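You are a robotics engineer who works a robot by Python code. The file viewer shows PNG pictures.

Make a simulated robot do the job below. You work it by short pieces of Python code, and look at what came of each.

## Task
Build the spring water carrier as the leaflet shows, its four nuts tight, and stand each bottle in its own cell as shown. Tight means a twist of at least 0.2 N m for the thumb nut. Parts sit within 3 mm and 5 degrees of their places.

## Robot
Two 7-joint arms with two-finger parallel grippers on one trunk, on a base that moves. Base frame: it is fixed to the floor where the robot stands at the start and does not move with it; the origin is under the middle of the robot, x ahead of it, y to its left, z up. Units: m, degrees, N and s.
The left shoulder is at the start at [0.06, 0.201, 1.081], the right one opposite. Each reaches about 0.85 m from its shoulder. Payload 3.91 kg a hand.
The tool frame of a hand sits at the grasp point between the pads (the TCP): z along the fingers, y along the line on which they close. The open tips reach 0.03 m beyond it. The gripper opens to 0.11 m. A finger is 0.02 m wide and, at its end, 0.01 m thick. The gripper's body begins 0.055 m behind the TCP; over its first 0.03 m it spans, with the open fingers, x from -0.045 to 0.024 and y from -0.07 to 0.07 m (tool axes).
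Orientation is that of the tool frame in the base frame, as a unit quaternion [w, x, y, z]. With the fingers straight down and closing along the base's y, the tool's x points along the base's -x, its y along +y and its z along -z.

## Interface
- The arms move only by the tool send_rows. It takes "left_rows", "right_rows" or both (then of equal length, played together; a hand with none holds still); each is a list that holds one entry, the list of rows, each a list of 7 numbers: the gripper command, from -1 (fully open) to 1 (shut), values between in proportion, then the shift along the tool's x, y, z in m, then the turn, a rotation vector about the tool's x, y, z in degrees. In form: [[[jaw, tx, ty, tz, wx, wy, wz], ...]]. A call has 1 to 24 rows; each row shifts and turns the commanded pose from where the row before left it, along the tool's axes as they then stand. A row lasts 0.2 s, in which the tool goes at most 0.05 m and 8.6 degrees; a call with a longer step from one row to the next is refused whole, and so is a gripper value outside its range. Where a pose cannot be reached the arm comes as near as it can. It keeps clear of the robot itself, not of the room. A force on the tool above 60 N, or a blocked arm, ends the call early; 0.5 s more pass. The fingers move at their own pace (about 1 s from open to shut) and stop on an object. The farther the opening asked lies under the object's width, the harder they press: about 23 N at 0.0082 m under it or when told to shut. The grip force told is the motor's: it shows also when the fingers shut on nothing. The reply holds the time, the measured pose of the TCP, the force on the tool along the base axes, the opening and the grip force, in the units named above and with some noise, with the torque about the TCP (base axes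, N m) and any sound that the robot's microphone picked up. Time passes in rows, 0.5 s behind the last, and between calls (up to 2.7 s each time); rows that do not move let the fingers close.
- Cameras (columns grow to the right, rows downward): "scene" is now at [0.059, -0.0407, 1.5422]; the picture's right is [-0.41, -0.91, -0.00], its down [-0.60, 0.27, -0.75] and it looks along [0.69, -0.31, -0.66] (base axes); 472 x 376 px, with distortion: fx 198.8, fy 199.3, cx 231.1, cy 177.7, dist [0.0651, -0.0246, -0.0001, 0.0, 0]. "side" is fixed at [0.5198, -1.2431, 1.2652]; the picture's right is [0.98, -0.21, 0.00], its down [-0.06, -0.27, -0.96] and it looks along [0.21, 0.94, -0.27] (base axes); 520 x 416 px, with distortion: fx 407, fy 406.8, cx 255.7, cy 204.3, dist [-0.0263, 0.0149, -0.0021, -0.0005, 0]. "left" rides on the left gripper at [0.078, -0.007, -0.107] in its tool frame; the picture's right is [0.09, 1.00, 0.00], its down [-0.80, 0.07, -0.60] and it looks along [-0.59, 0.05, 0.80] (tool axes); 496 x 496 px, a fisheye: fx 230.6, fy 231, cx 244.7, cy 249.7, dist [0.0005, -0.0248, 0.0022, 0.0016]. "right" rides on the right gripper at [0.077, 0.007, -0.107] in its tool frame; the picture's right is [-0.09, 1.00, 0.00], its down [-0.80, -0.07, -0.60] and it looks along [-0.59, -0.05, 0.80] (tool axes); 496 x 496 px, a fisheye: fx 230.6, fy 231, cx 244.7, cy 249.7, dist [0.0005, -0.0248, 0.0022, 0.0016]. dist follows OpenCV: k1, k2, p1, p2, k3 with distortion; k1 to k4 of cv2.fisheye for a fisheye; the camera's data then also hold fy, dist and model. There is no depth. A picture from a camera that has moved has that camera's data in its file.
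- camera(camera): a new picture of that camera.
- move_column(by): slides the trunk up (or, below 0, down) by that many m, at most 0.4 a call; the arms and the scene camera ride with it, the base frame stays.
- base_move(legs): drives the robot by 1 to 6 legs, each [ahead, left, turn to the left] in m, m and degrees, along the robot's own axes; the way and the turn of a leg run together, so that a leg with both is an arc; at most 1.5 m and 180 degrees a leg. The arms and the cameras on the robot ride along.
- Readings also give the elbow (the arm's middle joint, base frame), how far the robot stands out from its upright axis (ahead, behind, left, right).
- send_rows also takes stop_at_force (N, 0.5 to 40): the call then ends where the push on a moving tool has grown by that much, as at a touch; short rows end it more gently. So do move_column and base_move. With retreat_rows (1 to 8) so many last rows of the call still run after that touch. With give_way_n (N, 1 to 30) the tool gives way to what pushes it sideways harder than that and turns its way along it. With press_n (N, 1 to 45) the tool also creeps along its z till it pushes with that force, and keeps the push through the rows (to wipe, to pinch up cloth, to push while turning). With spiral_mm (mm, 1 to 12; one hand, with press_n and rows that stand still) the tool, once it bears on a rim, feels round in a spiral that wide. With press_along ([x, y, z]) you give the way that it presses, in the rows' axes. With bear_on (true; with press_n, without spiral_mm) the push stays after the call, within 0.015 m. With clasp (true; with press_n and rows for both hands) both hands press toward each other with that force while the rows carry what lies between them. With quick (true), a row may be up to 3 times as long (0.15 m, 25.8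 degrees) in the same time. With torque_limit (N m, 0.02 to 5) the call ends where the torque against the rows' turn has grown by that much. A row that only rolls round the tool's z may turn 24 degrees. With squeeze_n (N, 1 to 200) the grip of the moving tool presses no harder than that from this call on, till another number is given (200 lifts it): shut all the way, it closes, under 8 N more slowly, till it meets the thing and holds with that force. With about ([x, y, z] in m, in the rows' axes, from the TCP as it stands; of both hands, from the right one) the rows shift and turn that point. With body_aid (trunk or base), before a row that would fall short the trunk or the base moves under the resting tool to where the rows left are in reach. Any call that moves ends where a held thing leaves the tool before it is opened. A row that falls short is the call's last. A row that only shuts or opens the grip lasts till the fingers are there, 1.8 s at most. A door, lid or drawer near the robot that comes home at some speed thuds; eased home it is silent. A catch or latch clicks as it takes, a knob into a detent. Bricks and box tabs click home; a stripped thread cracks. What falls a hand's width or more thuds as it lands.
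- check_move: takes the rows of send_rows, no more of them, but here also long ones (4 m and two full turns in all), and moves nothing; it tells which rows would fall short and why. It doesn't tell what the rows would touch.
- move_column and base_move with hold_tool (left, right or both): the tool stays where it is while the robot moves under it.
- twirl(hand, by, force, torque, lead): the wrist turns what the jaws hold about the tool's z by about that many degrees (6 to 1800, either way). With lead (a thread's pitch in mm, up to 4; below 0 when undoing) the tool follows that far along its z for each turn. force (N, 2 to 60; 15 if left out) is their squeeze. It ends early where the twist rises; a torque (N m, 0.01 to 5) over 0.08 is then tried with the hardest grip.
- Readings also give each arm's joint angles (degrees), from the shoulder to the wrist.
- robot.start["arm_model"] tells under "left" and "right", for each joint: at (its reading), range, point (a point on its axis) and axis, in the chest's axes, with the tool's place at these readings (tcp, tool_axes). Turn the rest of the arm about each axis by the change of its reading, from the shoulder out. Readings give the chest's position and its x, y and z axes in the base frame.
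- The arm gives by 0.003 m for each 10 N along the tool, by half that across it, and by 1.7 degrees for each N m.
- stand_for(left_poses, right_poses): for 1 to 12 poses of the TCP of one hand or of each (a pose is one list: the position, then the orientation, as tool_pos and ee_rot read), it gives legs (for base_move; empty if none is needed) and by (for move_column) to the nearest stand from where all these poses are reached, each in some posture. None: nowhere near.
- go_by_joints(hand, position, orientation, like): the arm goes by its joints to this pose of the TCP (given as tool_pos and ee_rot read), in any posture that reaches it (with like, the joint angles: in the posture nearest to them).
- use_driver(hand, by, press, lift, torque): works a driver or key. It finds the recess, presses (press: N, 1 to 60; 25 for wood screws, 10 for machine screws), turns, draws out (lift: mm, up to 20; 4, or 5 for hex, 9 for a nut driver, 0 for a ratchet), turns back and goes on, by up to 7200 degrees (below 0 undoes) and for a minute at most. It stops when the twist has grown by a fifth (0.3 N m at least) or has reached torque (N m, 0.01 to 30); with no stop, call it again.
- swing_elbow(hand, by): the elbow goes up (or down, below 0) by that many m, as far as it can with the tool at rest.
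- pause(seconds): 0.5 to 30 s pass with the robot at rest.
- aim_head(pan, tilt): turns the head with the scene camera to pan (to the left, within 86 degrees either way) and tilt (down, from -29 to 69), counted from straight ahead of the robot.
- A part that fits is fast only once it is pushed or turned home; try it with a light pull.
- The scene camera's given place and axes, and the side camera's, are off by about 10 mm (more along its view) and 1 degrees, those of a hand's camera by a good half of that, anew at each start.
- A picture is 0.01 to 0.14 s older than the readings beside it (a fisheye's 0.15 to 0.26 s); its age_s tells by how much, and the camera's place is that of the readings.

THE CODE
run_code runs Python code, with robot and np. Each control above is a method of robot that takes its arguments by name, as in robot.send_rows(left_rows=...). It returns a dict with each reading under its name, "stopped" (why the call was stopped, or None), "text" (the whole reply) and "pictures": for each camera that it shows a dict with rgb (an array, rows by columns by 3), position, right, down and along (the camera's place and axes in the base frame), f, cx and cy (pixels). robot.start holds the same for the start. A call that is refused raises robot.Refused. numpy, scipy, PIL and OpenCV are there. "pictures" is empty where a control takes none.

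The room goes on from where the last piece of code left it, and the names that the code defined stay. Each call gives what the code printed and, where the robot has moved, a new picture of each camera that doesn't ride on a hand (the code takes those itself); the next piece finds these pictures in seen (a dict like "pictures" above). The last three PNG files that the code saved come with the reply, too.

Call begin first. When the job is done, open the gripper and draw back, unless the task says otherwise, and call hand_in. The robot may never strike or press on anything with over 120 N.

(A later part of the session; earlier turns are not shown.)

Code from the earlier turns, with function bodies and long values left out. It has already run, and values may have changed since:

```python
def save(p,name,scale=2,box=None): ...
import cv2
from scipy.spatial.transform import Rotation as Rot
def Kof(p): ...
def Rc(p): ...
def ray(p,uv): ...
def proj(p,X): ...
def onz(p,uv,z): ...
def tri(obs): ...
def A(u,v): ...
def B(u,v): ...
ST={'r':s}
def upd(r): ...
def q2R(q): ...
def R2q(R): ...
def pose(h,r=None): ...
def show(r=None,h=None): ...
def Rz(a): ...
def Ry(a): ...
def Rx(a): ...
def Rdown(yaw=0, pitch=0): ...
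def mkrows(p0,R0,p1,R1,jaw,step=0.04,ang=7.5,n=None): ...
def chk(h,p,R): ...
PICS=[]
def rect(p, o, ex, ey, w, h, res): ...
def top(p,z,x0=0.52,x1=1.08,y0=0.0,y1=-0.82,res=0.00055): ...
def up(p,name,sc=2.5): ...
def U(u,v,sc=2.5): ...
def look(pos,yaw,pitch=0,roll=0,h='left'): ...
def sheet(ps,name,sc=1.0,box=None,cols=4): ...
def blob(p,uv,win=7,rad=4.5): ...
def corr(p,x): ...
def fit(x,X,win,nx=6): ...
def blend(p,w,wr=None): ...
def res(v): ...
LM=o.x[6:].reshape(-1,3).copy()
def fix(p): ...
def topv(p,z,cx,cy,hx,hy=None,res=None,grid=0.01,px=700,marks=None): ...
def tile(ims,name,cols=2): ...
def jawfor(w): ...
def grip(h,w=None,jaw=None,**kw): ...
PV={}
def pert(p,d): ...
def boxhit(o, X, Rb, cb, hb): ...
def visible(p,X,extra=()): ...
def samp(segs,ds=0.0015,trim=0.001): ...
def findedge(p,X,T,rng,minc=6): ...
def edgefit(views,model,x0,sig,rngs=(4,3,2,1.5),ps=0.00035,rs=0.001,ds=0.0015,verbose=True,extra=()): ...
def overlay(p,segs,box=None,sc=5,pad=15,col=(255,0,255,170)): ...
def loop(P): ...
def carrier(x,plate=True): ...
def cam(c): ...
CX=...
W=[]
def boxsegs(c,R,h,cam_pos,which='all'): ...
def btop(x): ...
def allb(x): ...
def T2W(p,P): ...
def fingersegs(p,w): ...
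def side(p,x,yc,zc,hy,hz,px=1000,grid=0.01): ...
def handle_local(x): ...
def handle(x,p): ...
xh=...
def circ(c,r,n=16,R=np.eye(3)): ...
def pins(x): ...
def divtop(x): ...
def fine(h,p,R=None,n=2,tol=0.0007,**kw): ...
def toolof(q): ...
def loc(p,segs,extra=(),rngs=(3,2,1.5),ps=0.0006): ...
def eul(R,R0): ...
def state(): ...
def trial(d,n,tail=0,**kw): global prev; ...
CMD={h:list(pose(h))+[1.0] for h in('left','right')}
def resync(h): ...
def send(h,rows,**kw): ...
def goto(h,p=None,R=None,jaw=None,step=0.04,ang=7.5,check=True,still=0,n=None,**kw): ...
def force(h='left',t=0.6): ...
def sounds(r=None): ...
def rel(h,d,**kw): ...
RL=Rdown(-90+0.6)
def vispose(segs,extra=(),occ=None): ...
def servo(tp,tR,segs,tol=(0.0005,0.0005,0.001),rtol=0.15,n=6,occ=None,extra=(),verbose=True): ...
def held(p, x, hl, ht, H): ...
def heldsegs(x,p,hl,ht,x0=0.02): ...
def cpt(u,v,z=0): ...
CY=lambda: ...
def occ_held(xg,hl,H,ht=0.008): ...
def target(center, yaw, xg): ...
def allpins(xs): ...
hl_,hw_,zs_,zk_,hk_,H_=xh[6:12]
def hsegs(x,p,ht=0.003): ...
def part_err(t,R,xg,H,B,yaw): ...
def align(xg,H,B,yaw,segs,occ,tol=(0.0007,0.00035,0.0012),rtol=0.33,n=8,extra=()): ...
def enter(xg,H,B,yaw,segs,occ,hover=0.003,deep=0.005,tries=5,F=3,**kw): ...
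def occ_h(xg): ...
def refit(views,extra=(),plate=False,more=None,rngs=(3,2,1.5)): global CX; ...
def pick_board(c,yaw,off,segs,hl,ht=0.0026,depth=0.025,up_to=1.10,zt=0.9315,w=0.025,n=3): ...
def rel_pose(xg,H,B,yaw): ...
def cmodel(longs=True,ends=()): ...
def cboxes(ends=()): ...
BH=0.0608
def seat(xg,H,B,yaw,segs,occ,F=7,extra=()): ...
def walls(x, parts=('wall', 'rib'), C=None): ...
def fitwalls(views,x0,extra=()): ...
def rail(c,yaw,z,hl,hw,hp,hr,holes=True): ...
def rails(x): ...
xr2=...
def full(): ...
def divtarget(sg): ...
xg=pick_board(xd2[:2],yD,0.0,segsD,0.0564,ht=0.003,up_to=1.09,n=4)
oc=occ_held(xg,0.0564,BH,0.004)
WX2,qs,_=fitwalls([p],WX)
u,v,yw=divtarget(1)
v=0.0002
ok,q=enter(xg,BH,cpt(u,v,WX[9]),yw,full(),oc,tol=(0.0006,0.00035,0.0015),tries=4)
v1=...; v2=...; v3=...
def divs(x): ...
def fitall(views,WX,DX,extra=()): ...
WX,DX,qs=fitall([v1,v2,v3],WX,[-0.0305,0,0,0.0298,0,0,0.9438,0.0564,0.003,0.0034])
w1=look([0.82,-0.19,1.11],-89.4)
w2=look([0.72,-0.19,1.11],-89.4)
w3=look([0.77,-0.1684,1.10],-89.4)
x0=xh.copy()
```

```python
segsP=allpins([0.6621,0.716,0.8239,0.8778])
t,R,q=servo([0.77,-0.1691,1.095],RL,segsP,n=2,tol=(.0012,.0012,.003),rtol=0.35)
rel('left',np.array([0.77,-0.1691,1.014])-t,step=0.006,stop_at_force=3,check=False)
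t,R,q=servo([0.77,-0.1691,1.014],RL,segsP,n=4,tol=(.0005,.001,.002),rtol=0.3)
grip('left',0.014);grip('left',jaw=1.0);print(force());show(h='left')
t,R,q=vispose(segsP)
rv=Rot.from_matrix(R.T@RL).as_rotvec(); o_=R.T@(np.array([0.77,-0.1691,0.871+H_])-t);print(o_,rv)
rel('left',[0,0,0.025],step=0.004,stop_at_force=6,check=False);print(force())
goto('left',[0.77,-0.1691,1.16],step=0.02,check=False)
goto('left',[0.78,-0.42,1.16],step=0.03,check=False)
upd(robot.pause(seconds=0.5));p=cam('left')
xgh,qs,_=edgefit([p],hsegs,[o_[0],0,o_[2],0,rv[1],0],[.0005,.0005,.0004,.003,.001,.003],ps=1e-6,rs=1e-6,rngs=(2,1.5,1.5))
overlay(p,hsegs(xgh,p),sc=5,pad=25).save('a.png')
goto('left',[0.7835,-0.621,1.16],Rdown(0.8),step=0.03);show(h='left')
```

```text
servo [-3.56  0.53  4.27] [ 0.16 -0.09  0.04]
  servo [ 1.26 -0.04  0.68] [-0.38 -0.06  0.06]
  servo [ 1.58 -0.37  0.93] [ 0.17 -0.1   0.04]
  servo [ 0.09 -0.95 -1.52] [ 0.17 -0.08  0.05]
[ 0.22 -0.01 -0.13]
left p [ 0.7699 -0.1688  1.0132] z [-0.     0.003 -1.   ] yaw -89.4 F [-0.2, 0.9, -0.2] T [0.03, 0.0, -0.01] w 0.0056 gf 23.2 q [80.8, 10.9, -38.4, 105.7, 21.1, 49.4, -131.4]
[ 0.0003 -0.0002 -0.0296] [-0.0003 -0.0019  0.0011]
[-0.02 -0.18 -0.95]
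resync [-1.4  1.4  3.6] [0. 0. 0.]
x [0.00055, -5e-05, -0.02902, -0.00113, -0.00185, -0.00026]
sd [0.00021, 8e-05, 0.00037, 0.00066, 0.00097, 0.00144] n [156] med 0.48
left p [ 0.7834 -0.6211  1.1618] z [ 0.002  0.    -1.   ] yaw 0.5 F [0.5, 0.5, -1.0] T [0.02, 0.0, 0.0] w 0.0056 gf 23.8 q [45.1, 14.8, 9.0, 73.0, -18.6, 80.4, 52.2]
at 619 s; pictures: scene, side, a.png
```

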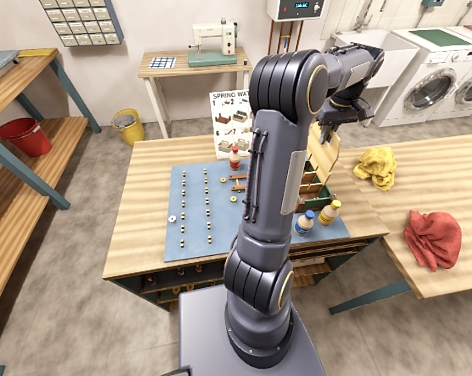

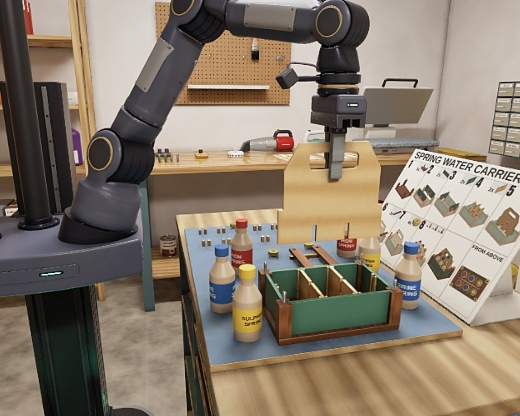

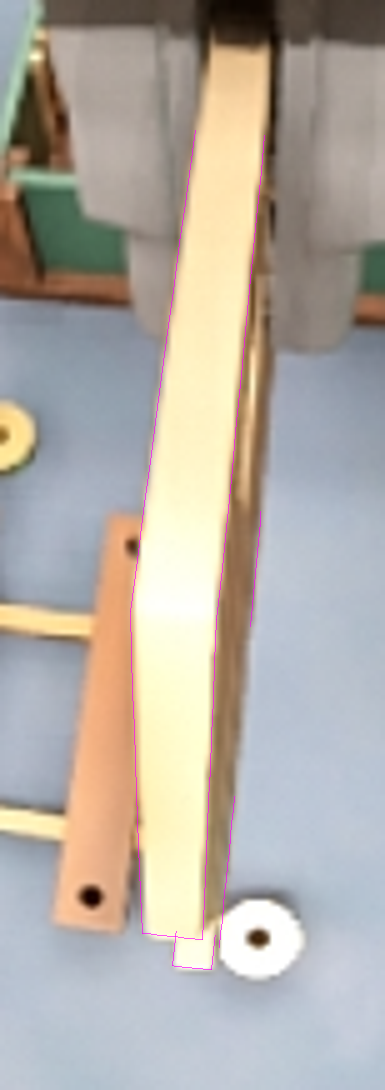

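```python
HH=0.1715
def full(): return walls(WX)+divs(DX)+carrier(CX,False)
yw=CY()+0.11; print(yw)
BHd=lambda z: cpt(0.0003,0.00017,z)
tp_,tR_=rel_pose(xgh,HH,BHd(0.944+0.012),yw)
goto('left',tp_,step=0.012)
ok,q=align(xgh,HH,BHd(0.944+0.004),yw,full(),occ_h(xgh),tol=(0.0005,0.0004,0.0015),rtol=0.26,n=6)
overlay(q,full(),box=(120,230,380,470),sc=4).save('a.png')
```

```text
0.8595998448251702
  align [-0.76  1.56  8.73] [-0.12 -0.17  0.37]
  align [-0.18 -0.64  0.13] [-0.15 -0.13 -0.09]
  align [ 1.39 -0.56  0.96] [-0.17 -0.16 -0.11]
  align [ 0.15  1.17 -0.75] [-0.17 -0.21 -0.11]
  align [ 0.02  0.12 -0.13] [-0.17 -0.19 -0.11]
at 627 s; pictures: scene, side, a.png
```

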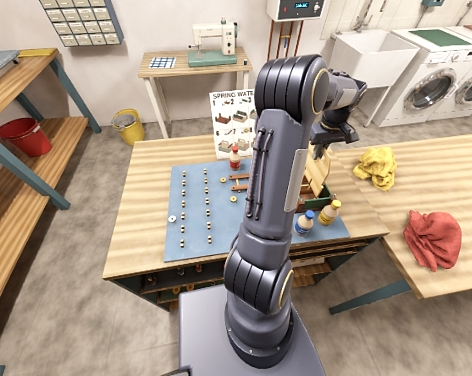

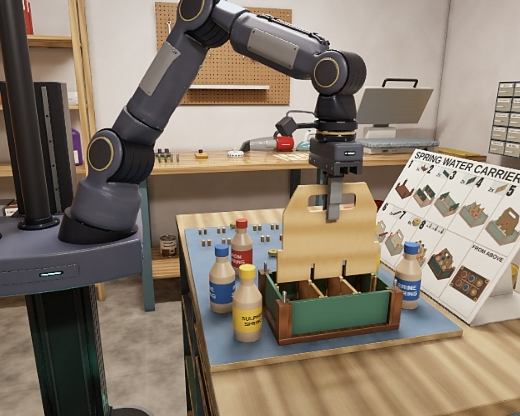

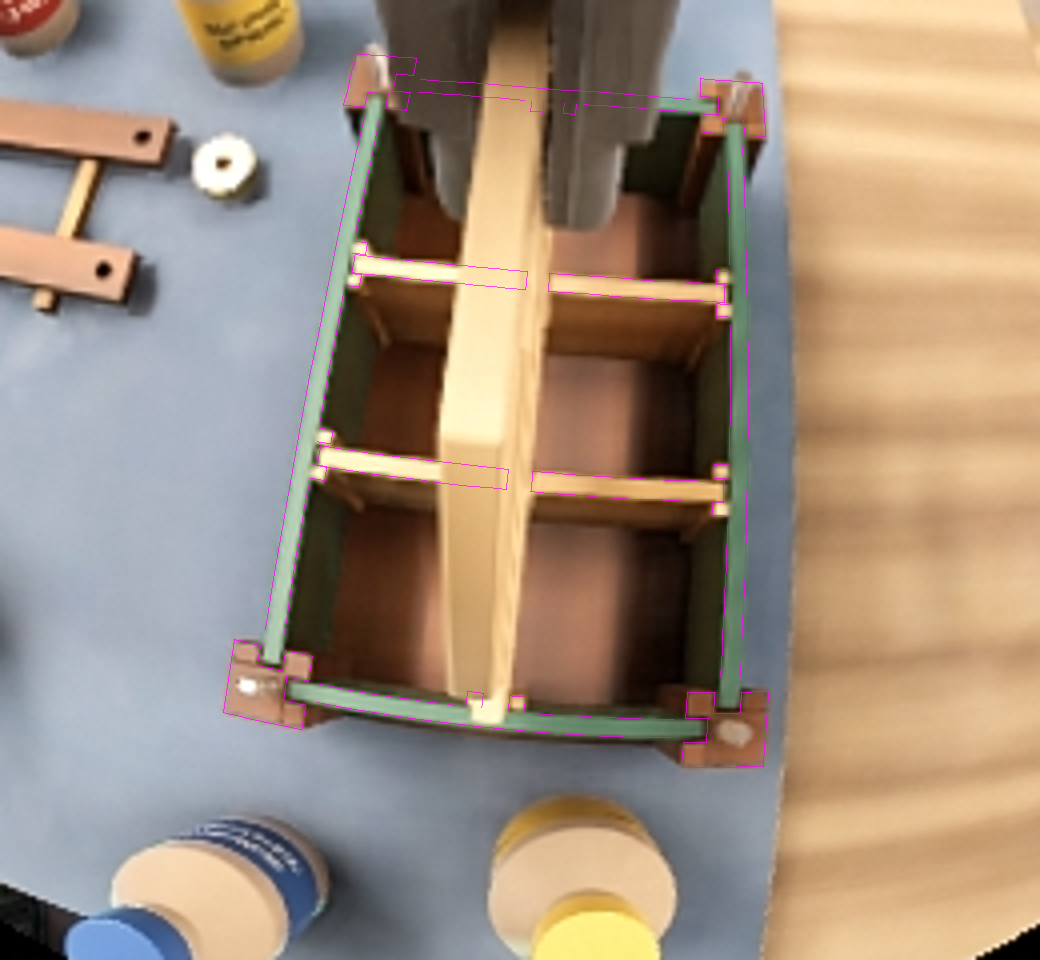

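```python
def hstat():
    f=force(); t,R,q=vispose(full(),occ=occ_h(xgh)); e,er,_=part_err(t,R,xgh,HH,BHd(CX[9]),yw); print((e*1000).round(2),er.round(2),'F',f,'T',ST['r']['left_ft_torque']); return e,q
rel('left',[0,0,-0.042],n=24,stop_at_force=3.5,check=False)
e,q=hstat()
```

```text
[ 0.35 -1.   25.11] [ 0.01 -0.03  0.  ] F [-0.08  0.53 -1.19] T [0.04, 0.0, -0.03]
at 633 s; pictures: scene, side
```

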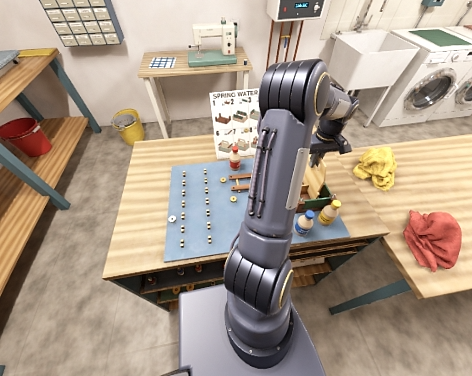

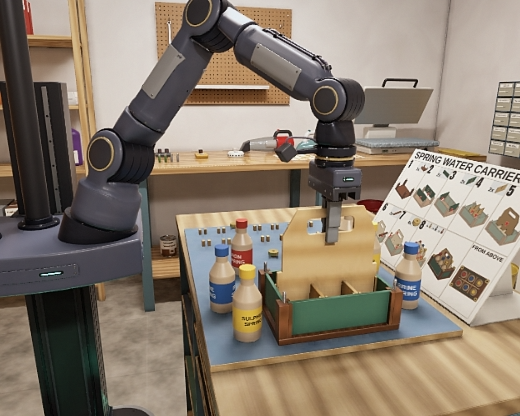

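```python
e,q=seat(xgh,HH,BHd(CX[9]),yw,full(),occ_h(xgh))
if e[2]<0.0015:
    grip('left',0.014);grip('left',0.03);rel('left',[0,0,0.075],step=0.01,check=False)
    v1=look([0.75,-0.58,1.11],0);v2=look([0.82,-0.66,1.11],-178);v3=look([0.783,-0.58,1.11],-90)
    hbox=lambda:(Rz(CY()),cpt(0,0,0.97),np.array([0.086,0.004,0.086]))
    qs=refit([v1,v2,v3],extra=[hbox()])
    tile([overlay(q,full(),sc=3) for q in qs],'a.png',2)
```

```text
seat [ 0.35 -1.   25.11] [ 0.02 -0.03  0.  ] F [ 0.11  0.41 -0.87] [0.04, -0.02, -0.05]
seat [ 0.7  -0.97 -0.56] [ 0.05 -0.07  0.  ] F [0.81 0.17 4.36] [0.06, 0.07, -0.01]
resync [-3.2 -4.1  1.9] [ 0.1146  0.1146 -0.    ]
235 [ 0.7468 -0.5842  1.1118] 0.2 [45.1, 8.7, 5.4, 91.0, -17.3, 68.1, 52.1]
resync [ 1.7  4.1 -0.9] [-0.1146 -0.002  -0.5104]
236 [ 0.8215 -0.6559  1.1094] 0.3 [57.3, 27.4, 27.5, 64.7, -29.3, 79.7, -122.1]
237 [ 0.7804 -0.5789  1.1093] 0.3 [56.0, 11.9, 14.4, 85.6, -19.1, 70.0, -40.3]
carrier moved [ 0.02  0.31 -0.14]
at 654 s; pictures: scene, side, a.png
```

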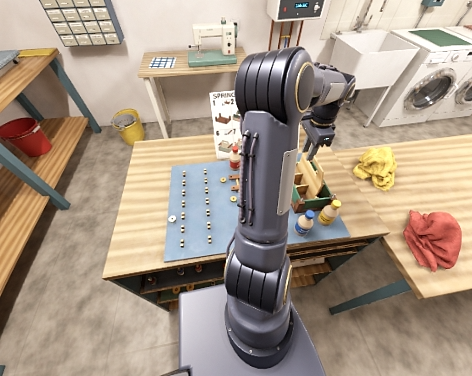

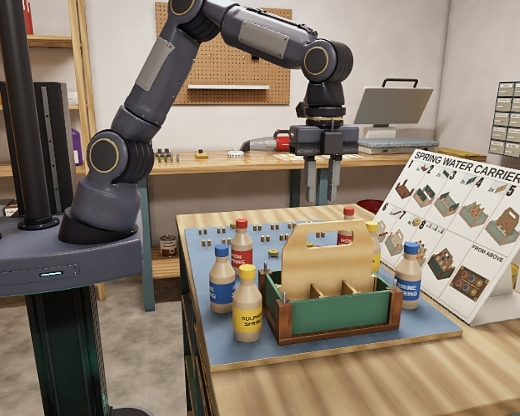

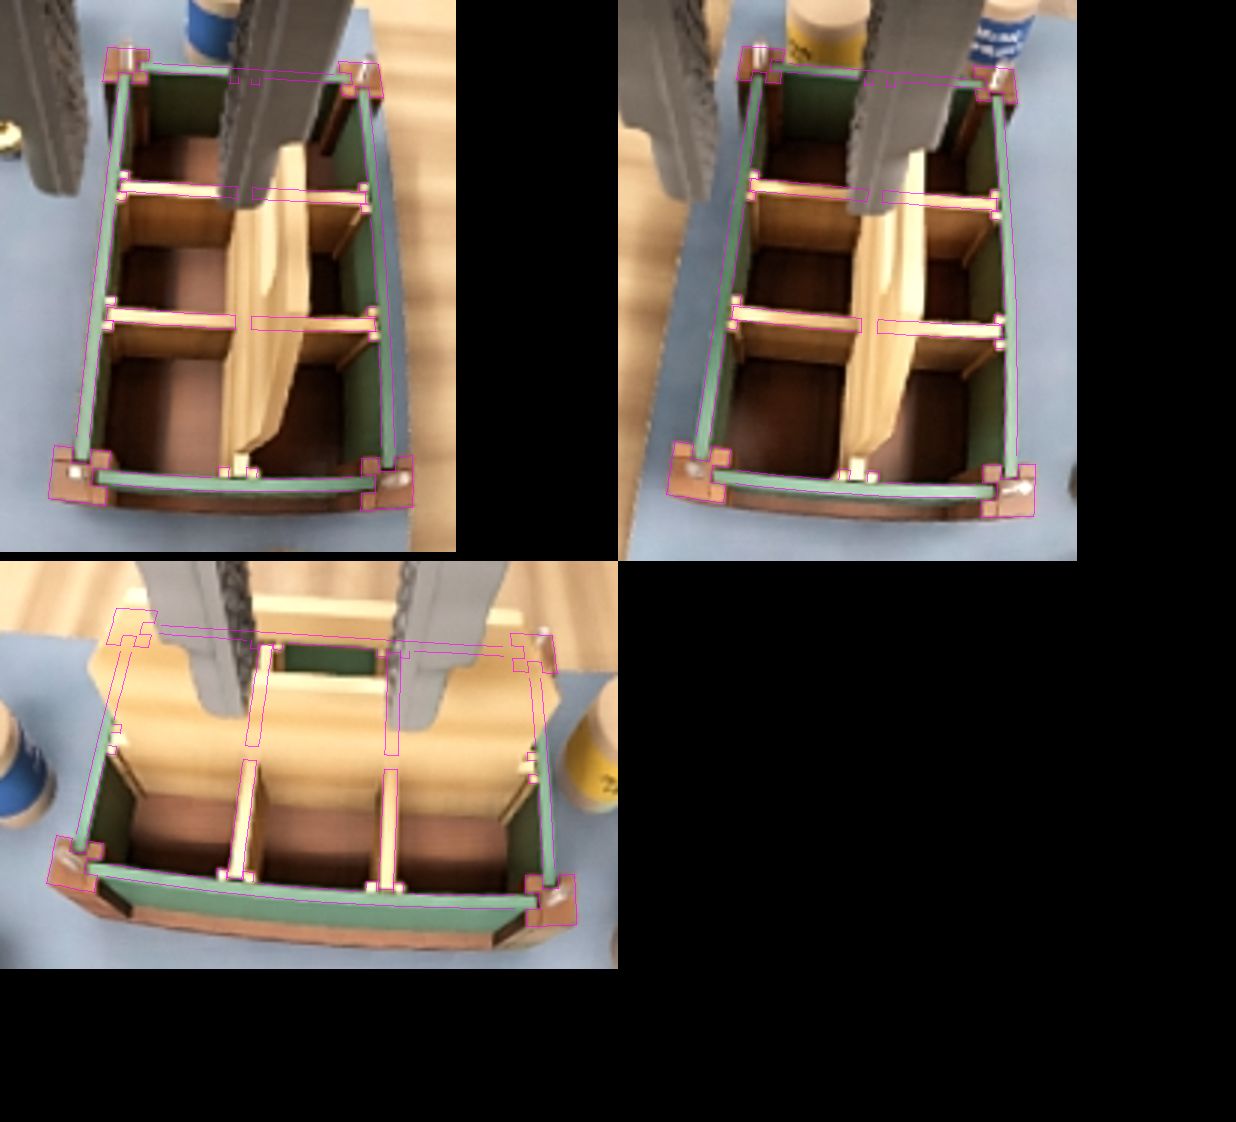

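```python
goto('left',[0.78,-0.45,1.11],step=0.03)
o1=look([0.80,-0.46,0.97],-90,0)
o2=look([0.83,-0.40,0.96],-40,20)
up(o1,'a.png',2.5);up(o2,'b.png',2.5)
```

```text
off by [ 0.0022 -0.0026  0.0019] 0.6
238 [ 0.7975 -0.4621  0.9697] 0.3 [70.5, 16.8, 6.0, 103.3, -14.5, 42.6, -58.5]
239 [ 0.8303 -0.4013  0.9587] 0.4 [89.3, 13.7, 8.7, 113.7, 22.0, 17.4, -55.6]
at 660 s; pictures: scene, side, a.png, b.png
```

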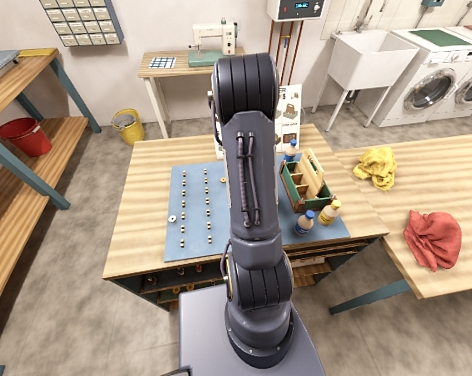

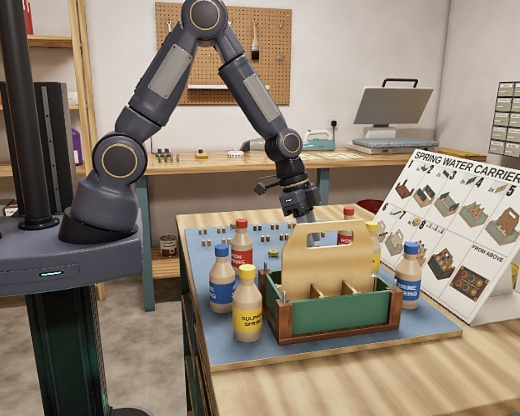

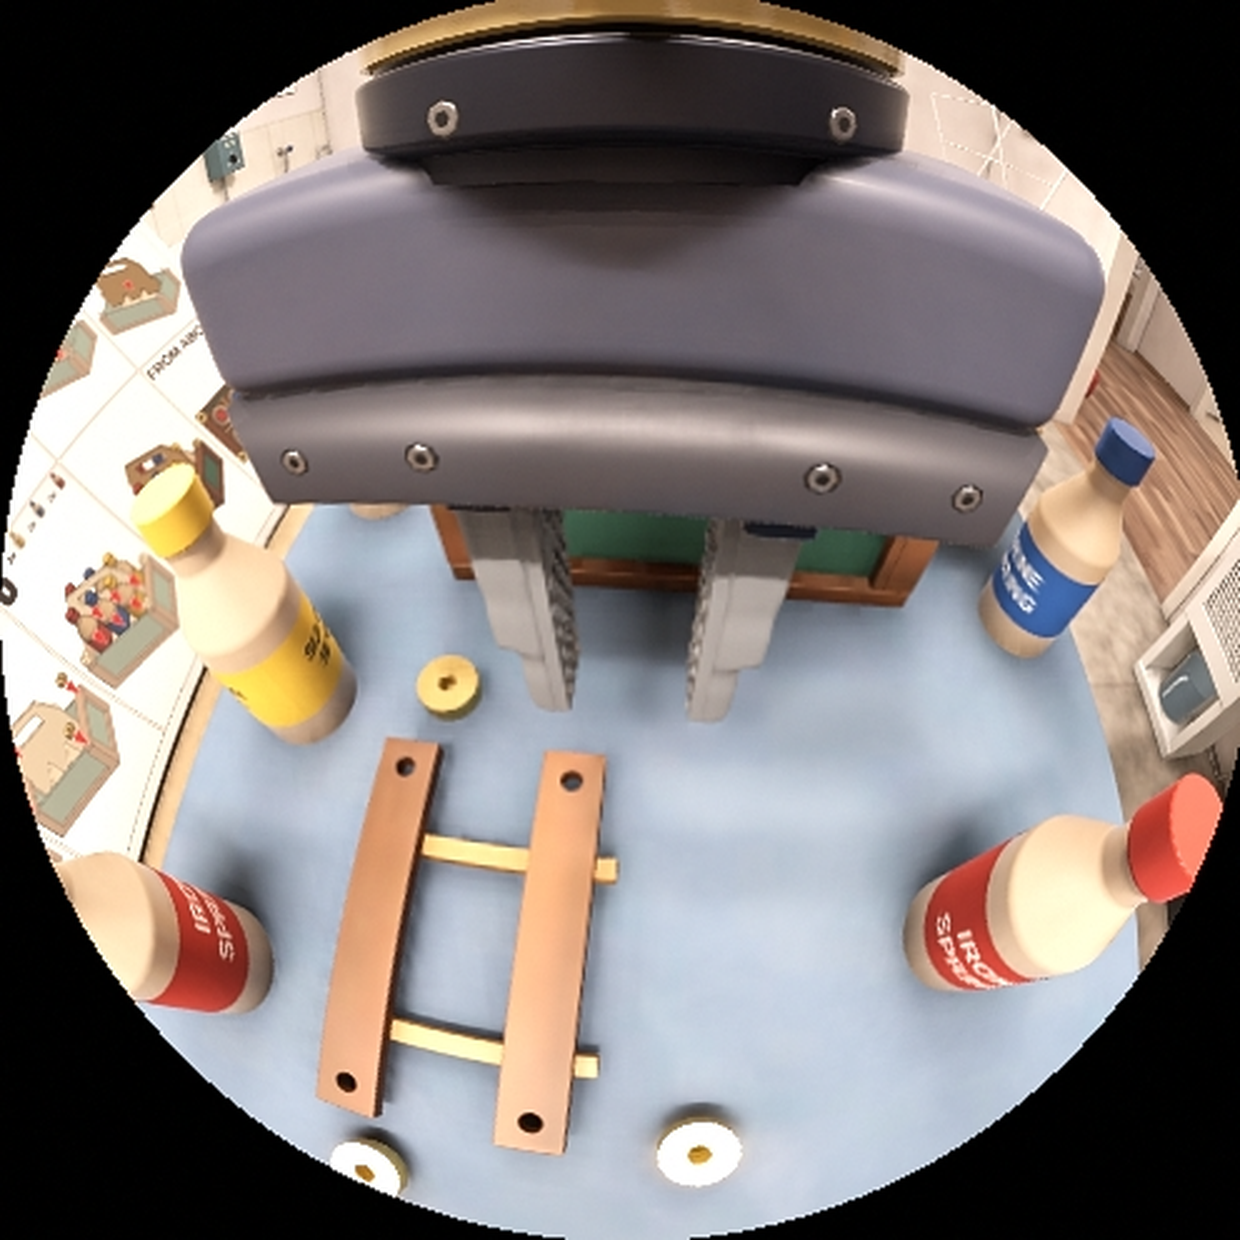

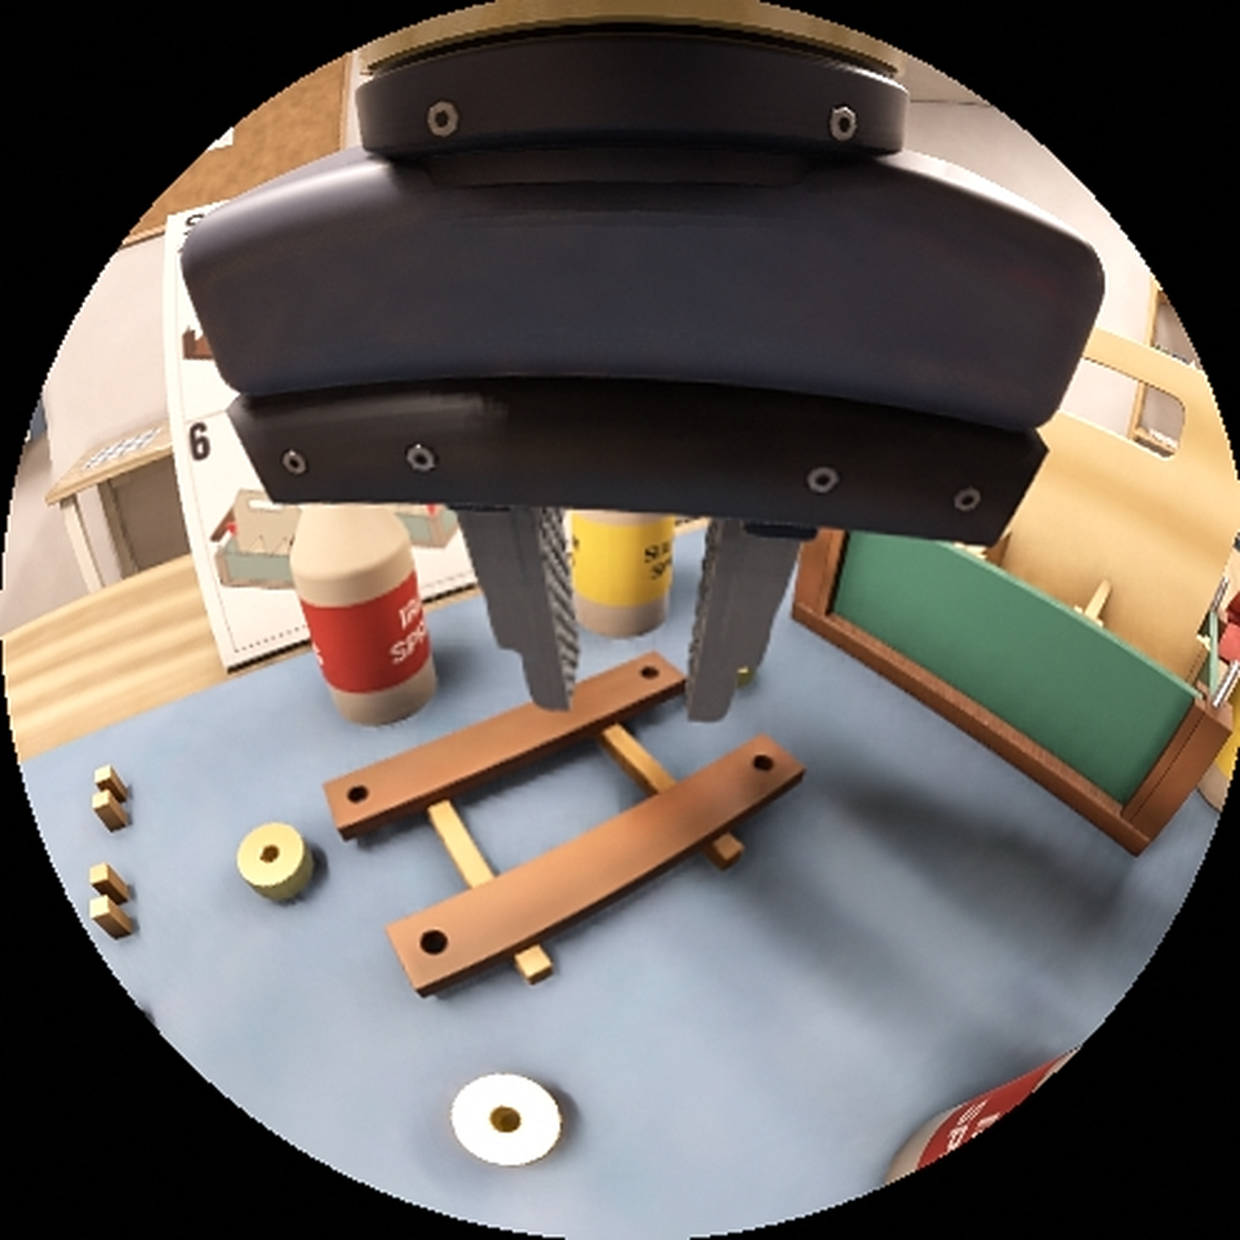

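```python
def railbox(x,p):
    S=[]
    for i in(0,1):
        S+=boxsegs([xr2[3*i],xr2[3*i+1],x[0]-x[1]/2],Rz(np.degrees(xr2[3*i+2])),[xr2[8],xr2[7],x[1]/2],p['position'])
    return S
xx,qs,_=edgefit([o1,o2,PICS[27],PICS[20]],railbox,[0.8887,0.008],[.001,.003],rngs=(2.5,2,1.5))
print('sleeper',tri([(o1,U(588,1064)),(o2,U(535,960))]),tri([(o1,U(606,868)),(o2,U(727,846))]))
t1=overlay(qs[1],railbox(xx,qs[1]),sc=4)
NUT0=[LM[4],LM[5],LM[6],np.array([0.706,-0.084,0.885])]
def nutm(x): return circ(x[:3],x[3],24)+circ(x[:3],x[4],8)
NUT=[]
for i,n_ in enumerate(NUT0):
    vs=[PICS[k] for k in(8,9,10,11,12,16,17,18,238,239)] if i<3 else [W[0],W[1],W[2],W[3],PICS[3]]
    x_,q_,_=edgefit(vs,nutm,list(n_)+[0.0127,0.003],[.002,.002,.002,.001,.001],rngs=(3,2,1.5)); NUT.append(x_)
def studs(x): return sum([circ(cpt(a*CX[4],b*CX[5],x[0]),x[1],8) for a in(-1,1) for b in(-1,1)],[])
print(tri([(PV['NL'],U(1037,936)),(PV['NR'],495-proj(PV['NR'],[0.6865,-0.681,0.966])[::1]*1 if 0 else proj(PV['NR'],[0.6865,-0.681,0.966]))]))
t2=side(o2,0.8704,-0.2915,0.88,0.025,0.02,500,0.005)
tile([t1,t2],'a.png',2)
```

```text
x [0.88866, 0.00752]
sd [0.00023, 0.00015] n [226, 204, 209, 226] med 0.3
sleeper (array([ 0.802 , -0.3538,  0.8823]), [array([ 0.7, -0.7]), array([-1.3, -0.2])]) (array([ 0.8032, -0.4227,  0.8809]), [array([ 0.7, -0.6]), array([-1. , -0.1])])
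x [0.87043, -0.29137, 0.88595, 0.01314, 0.00327]
sd [0.00022, 0.00026, 0.00054, 5e-05, 9e-05] n [64, 64, 64, 64, 64, 64, 64, 44, 14, 64] med 0.27
x [0.87375, -0.4868, 0.88559, 0.0128, 0.0035]
sd [0.00021, 0.00023, 0.00065, 5e-05, 8e-05] n [64, 64, 64, 64, 64, 64, 64, 64, 64, 0] med 0.14
x [0.76481, -0.3234, 0.88572, 0.01304, 0.00349]
sd [0.00017, 0.00022, 0.00061, 5e-05, 8e-05] n [64, 64, 64, 64, 64, 64, 64, 64, 64, 64] med 0.29
x [0.70595, -0.08191, 0.88517, 0.01314, 0.00328]
sd [0.00026, 0.00027, 0.00073, 7e-05, 0.00012] n [64, 64, 64, 64, 64] med 0.26
(array([ 0.6864, -0.681 ,  0.962 ]), [array([0. , 0.4]), array([ 0.1, -0.5])])
at 660 s; pictures: a.png
```

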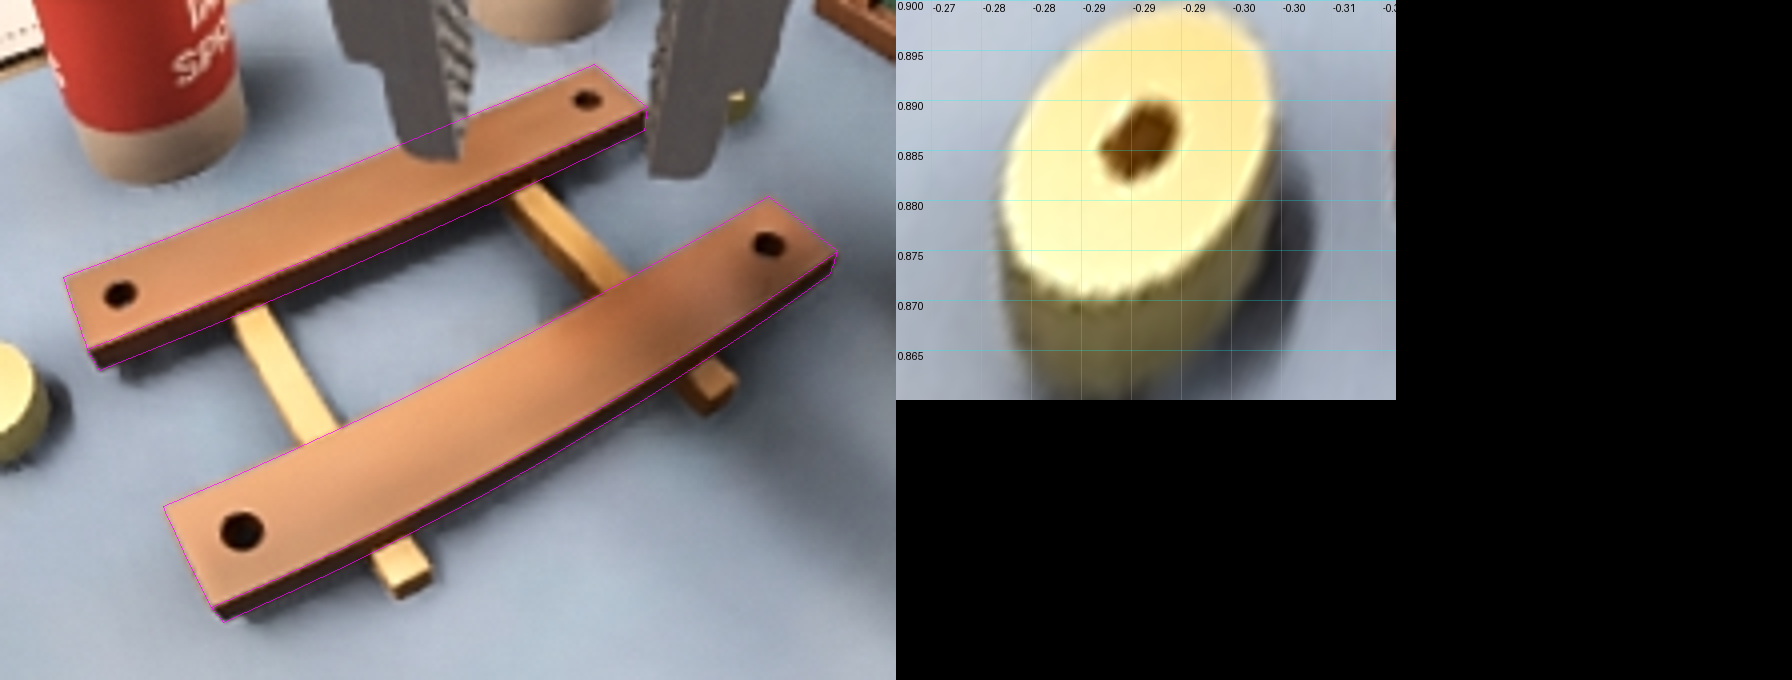

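```python
BOT={}
for k,g,ids in [('red2',(0.947,-0.357),(10,11,12,13,16,17,18,19,8,20)),('yel2',(0.944,-0.482),(10,11,12,13,16,17,18,19,8,20)),('blue2',(0.952,-0.617),(11,16,20,22,146,147)),('blue1',(0.607,-0.56),(9,10,18,147,181,183)),('yel1',(0.632,-0.661),(22,18,147,181,183))]:
    vs=[PICS[i] for i in ids]
    # colour centroid on the cap plane as a first guess
    cs_=[]
    for p in vs:
        a=rect(p,[g[0]+0.03,g[1]+0.03,0.9954],[0,-1,0],[-1,0,0],0.06,0.06,0.0005)
        cs_.append(a)
    med=np.median(np.array(cs_),0).astype(np.uint8)
    c=cv2.HoughCircles(cv2.cvtColor(med,cv2.COLOR_RGB2BGR)[...,0 if k[0]=='y' else (1 if k[0]=='r' else 2)].copy(),cv2.HOUGH_GRADIENT,1,100,param1=40,param2=8,minRadius=24,maxRadius=28)
    g2=(g[0]+0.03-c[0,0,1]*0.0005,g[1]+0.03-c[0,0,0]*0.0005)
    x_,q_,_=edgefit(vs,lambda x:circ(x[:3],x[3],24),[*g2,0.9954,0.013],[.002,.002,.001,.0005],rngs=(3,2,1.5),verbose=False); BOT[k]=x_[:3]; print(k,np.round(g2,4),x_)
    BOT[k+'_im']=overlay(q_[1],circ(x_[:3],x_[3]),sc=4,pad=20)
tile([BOT.pop(k) for k in list(BOT) if k.endswith('_im')],'a.png',5)
p=o1
for uv in[(272,503),(996,547)]:
    d=p['tR2'].T@ray(p,U(*uv)); o_=p['tR2'].T@(p['position']-p['tp2']); print(o_+d*(-0.055-o_[2])/d[2])
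for uv in[(183,260),(1103,285),(240,385),(1055,425)]:
    d=p['tR2'].T@ray(p,U(*uv)); o_=p['tR2'].T@(p['position']-p['tp2']); print(o_+d*(0.024-o_[0])/d[0])
```

```text
red2 [ 0.9472 -0.3542] [ 0.9469 -0.3544  0.9955  0.013 ]
yel2 [ 0.9428 -0.4772] [ 0.9431 -0.4777  0.9954  0.0132]
blue2 [ 0.9538 -0.6128] [ 0.9528 -0.6122  0.9957  0.013 ]
blue1 [ 0.6042 -0.5507] [ 0.606  -0.5502  0.9954  0.0129]
yel1 [ 0.6332 -0.6522] [ 0.6331 -0.6513  0.9954  0.0131]
[ 0.0215  0.0568 -0.055 ]
[ 0.0216 -0.0568 -0.055 ]
[ 0.024   0.0513 -0.0992]
[ 0.024  -0.0522 -0.099 ]
[ 0.024   0.0493 -0.0792]
[ 0.024  -0.0535 -0.0792]
at 660 s; pictures: a.png
```

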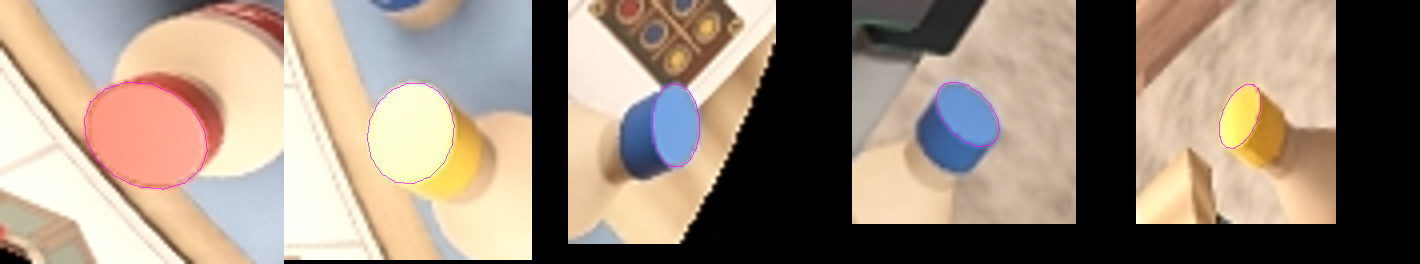

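```python
def pick_bottle(k,yaw,zhi=1.11,w=0.045):
    c=np.array(BOT[k]);c[2]=0.9954;R=Rdown(yaw);grip('left',w)
    p0=CMD['left'][0]
    if p0[2]<zhi-0.005: goto('left',[p0[0],p0[1],zhi],step=0.02,check=False)
    goto('left',[c[0],c[1],zhi],R,step=0.03,check=False)
    goto('left',c+[0,0,0.05],R,step=0.02,check=False)
    upd(robot.pause(seconds=0.5));p=cam('left')
    x_,q_,_=edgefit([p],lambda x:circ([x[0],x[1],0.9954],0.013,24),c[:2],[.003,.003],rngs=(6,3,2,1.5),ps=1e-5,verbose=False); print('cap',x_,(x_-c[:2])*1000)
    overlay(p,circ([*x_,0.9954],0.013),sc=3,pad=50).save('c.png')
    if np.linalg.norm(x_-c[:2])>0.004: print('cap not where expected'); return None
    c[:2]=(x_+c[:2])/2; BOT[k]=c
    rel('left',c+[0,0,0.012]-p['tp2'],step=0.006,stop_at_force=3,check=False)
    if ST['r']['stopped']: return None
    t,R_,q=servo(c+[0,0,0.012],R,circ(c,0.013,24),n=2,tol=(.0009,.0009,.002),rtol=0.45)
    grip('left',jaw=1.0,squeeze_n=16);f=force();upd(robot.pause(seconds=0.5));p=cam('left')
    x_,q_,_=edgefit([p],lambda x:circ([x[0],x[1],0.9954],0.013,24),c[:2],[.002,.002],rngs=(3,2,1.5),ps=1e-5,verbose=False)
    off=p['tR2'].T@(np.array([*x_,0.9954])-p['tp2']); print('grip',ST['r']['left_gripper_width'],f,'off',off*1000)
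    rel('left',[0,0,0.01],step=0.004,check=False); print('weight',force())
    return off
def put_bottle(xy,yaw,off,zfloor=0.8705,zhi=1.11):
    R=Rdown(yaw); top=zfloor+0.125
    tgt=np.array([xy[0],xy[1],top])-R@off
    goto('left',[tgt[0],tgt[1],zhi],R,step=0.03,check=False)
    goto('left',tgt+[0,0,0.008],R,step=0.015,check=False)
    goto('left',tgt+[0,0,-0.003],step=0.0015,stop_at_force=3,check=False); print(force(),pose('left')[0]-tgt)
    grip('left',0.045);rel('left',[0,0,0.06],step=0.012,check=False)
goto('left',[0.82,-0.42,1.08],Rdown(-70),step=0.03)
off=pick_bottle('yel2',-90)
if off is not None:
    p0=CMD['left'][0];goto('left',[p0[0],p0[1],1.06],step=0.02)
    goto('left',[0.86,-0.44,1.06],step=0.02);goto('left',[0.86,-0.25,1.06],step=0.03)
    put_bottle((0.86,-0.1675),-90,off,zhi=1.06); BOT['yel2']=np.array([0.86,-0.1675,0.9954])
    p=cam('left');overlay(p,circ(BOT['yel2'],0.013),sc=3,pad=70).save('a.png')
```

```text
cap [ 0.9428 -0.4774] [-0.2766  0.3355]
  servo [ 0.33 -0.49 -1.67] [-0.01 -0.12  0.23]
grip 0.0255 [ 0.14 -0.09 -0.47] off [-0.016  -0.0998 10.2838]
weight [ 0.47  0.29 -2.54]
STOPPED stopped in row 7 (left hand): the force on the tool changed by as much as was asked; the commanded pose now lies on the row's line, as far along as the tool got
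[ 0.35  0.44 -1.  ] [0.     0.0024 0.0011]
at 686 s; pictures: scene, side, c.png, a.png
```

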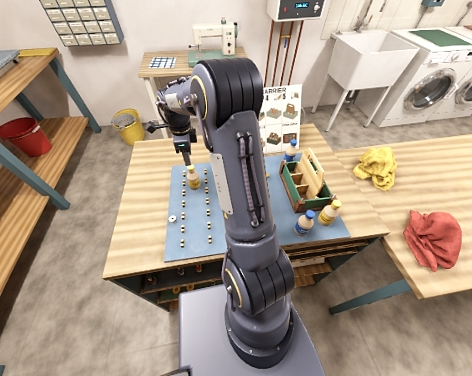

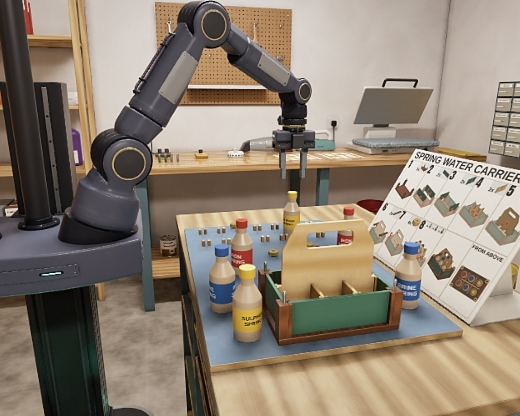

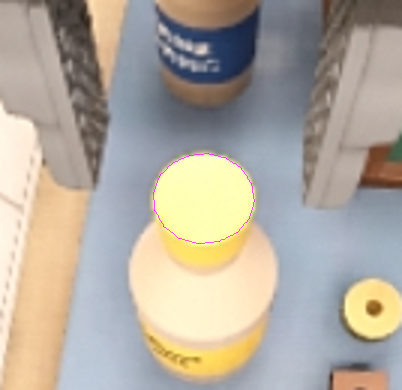

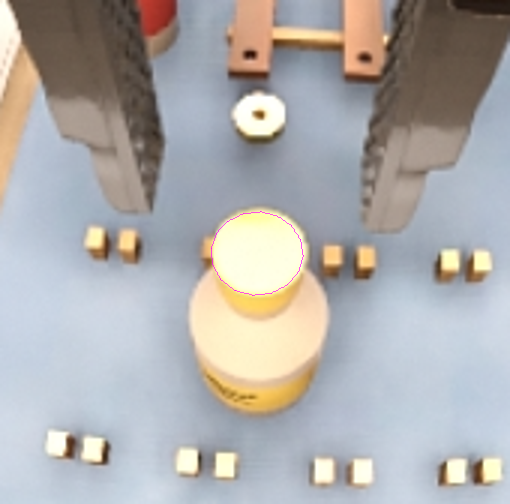

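```python
def railheld(x,p):
    c,R=held(p,x,0,0,0); P=lambda a,b: c+R@np.array([a,b,0]); hl,hw,hp,hr=xr2[7:11]
    S=[(P(-0.018,b),P(hl,b)) for b in(hw,-hw)]+[(P(hl,-hw),P(hl,hw)),(P(-hl,-0.008),P(-hl,0.008))]
    for sg in(-1,1): S+=circ(P(sg*hp,0),hr,8,R)
    return S
def pick_rail(i,segs):
    c=np.array([xr2[3*i],xr2[3*i+1],0.8887]); yaw=-90+np.degrees(xr2[3*i+2]); R=Rdown(yaw)
    g=c-R[:,0]*0.034+[0,0,0.0232]
    grip('left',0.036)
    goto('left',[g[0],g[1],1.07],R,step=0.03,check=False);goto('left',g+[0,0,0.03],R,step=0.015,check=False,stop_at_force=4)
    if ST['r']['stopped']: return None
    t,R_,q=servo(g+[0,0,0.03],R,segs,n=2,tol=(.001,.001,.003),rtol=0.35)
    rel('left',g+[0,0,0.002]-t,step=0.004,stop_at_force=3,check=False)
    t,R_,q=servo(g+[0,0,0.002],R,segs,n=3,tol=(.0007,.001,.0015),rtol=0.35)
    rel('left',[0,0,g[2]-t[2]-0.0003],n=3,stop_at_force=2.5,check=False);print(force())
    t,R_,q=vispose(segs);print('at',(t-g)*1000)
    grip('left',jaw=1.0,squeeze_n=200);print(force());show(h='left')
    t,R_,q=vispose(segs);o_=R_.T@(c-t);rv=Rot.from_matrix(R_.T@R).as_rotvec();print(o_,rv)
    rel('left',[0,0,0.02],step=0.004,check=False);print(force())
    p0=CMD['left'][0];goto('left',[p0[0],p0[1],1.11],step=0.02,check=False)
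    upd(robot.pause(seconds=0.5));p=cam('left')
    xg,qs,_=edgefit([p],railheld,[o_[0],0,o_[2],0,rv[1],0],[.001,.0005,.001,.003,.01,.003],ps=1e-6,rs=1e-6,rngs=(3,2,1.5))
    overlay(p,railheld(xg,p),sc=5,pad=25).save('a.png')
    return xg
xg=pick_rail(1,rails(xr2))
```

```text
resync [ 3.8645 -3.8604 -2.5   ] [-0.      0.     -0.2167]
  servo [-2.28  2.    1.82] [0.04 0.11 0.25]
  servo [-0.4   0.86 -0.43] [0.   0.05 0.26]
  servo [ 0.77 -0.04  0.35] [0.07 0.07 0.27]
  servo [ 1.02  0.06 -0.93] [-0.01  0.06 -0.23]
  servo [-0.58 -0.34  0.51] [-0.04  0.13 -0.25]
[-0.3   0.05 -0.12]
at [-0.2597 -1.3857  0.4657]
[ 0.37 -0.4   0.01]
left p [ 0.818  -0.4267  0.9124] z [ 0.007 -0.001 -1.   ] yaw -89.8 F [-0.1, 0.6, 0.2] T [0.01, 0.02, -0.01] w 0.0209 gf 22.4 q [78.4, 24.6, 7.8, 102.3, -16.7, 34.8, -62.1]
[0.0356 0.0003 0.023 ] [ 0.0061  0.0008 -0.003 ]
[ 0.21 -0.14 -0.07]
x [0.03538, 2e-05, 0.0225, -8e-05, 0.01098, 0.00034]
sd [0.00016, 7e-05, 0.00029, 0.003, 0.00624, 0.00149] n [105] med 0.49
at 711 s; pictures: scene, side, a.png
```

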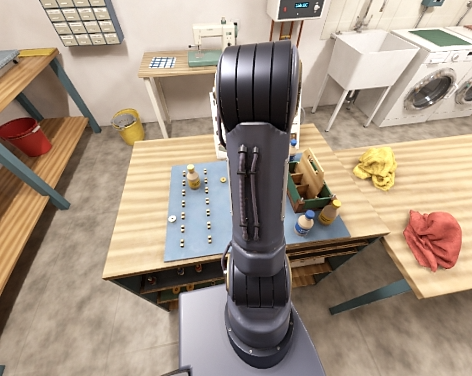

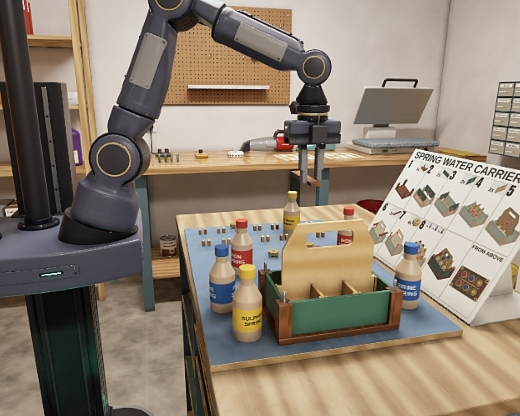

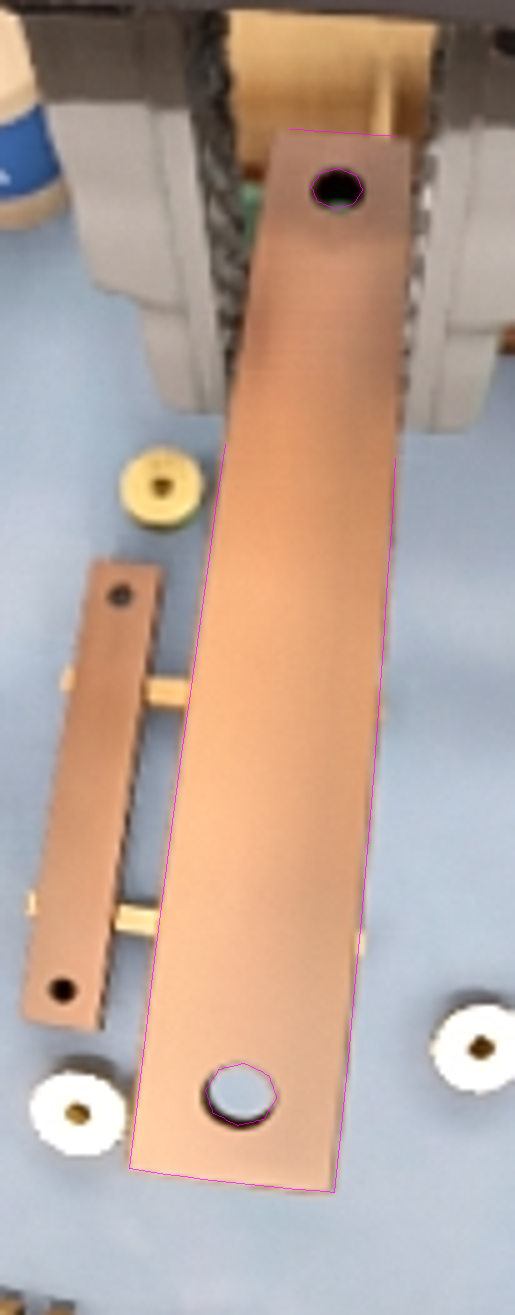

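```python
r=upd(robot.pause(seconds=0.5)); show(h='left')
p=cam('left')
xg,qs,_=edgefit([p],railheld,[0.0355,0,0.023,0,0.0008,0],[.0007,.0005,.0005,.002,.002,.003],ps=1e-6,rs=1e-6,rngs=(2,1.5,1.5))
xg[3]=0
def occ_rail(xg):
    def f(p):
        c,R=held(p,xg,0,0,0); return [(R,c+R@np.array([0,0,0.004]),np.array([0.073,0.013,0.005]))]
    return f
yw=CY()-90
tp_,tR_=rel_pose(xg,0.008,cpt(CX[4]+0.006,0,0.962+0.012),yw)
goto('left',[0.84,-0.48,1.13],step=0.02,check=False)
goto('left',[tp_[0],tp_[1],1.13],tR_,step=0.025)
t,R,q=vispose(full(),[hbox()],occ_rail(xg));print(part_err(t,R,xg,0.008,cpt(CX[4],0,0.962),yw)[:2])
overlay(q,full(),box=(100,210,440,460),sc=3.5).save('a.png')
```

```text
left p [ 0.8167 -0.4271  1.1097] z [ 0.007 -0.001 -1.   ] yaw -89.8 F [-0.6, 0.3, 0.2] T [0.0, -0.03, -0.04] w 0.0209 gf 23.1 q [77.7, 2.5, 9.5, 93.2, -8.6, 65.4, -68.4]
x [0.03561, 3e-05, 0.02273, -6e-05, 0.00136, 0.0009]
sd [0.0001, 7e-05, 0.00021, 0.002, 0.00194, 0.00148] n [105] med 0.51
resync [3.3616 0.8449 3.2   ] [-0.0815  0.0806  0.2028]
off by [0.0034 0.0008 0.0032] 0.2
(array([0.001 , 0.0087, 0.1402]), array([ 0.1186,  0.0446, -0.0549]))
at 716 s; pictures: scene, side, a.png
```

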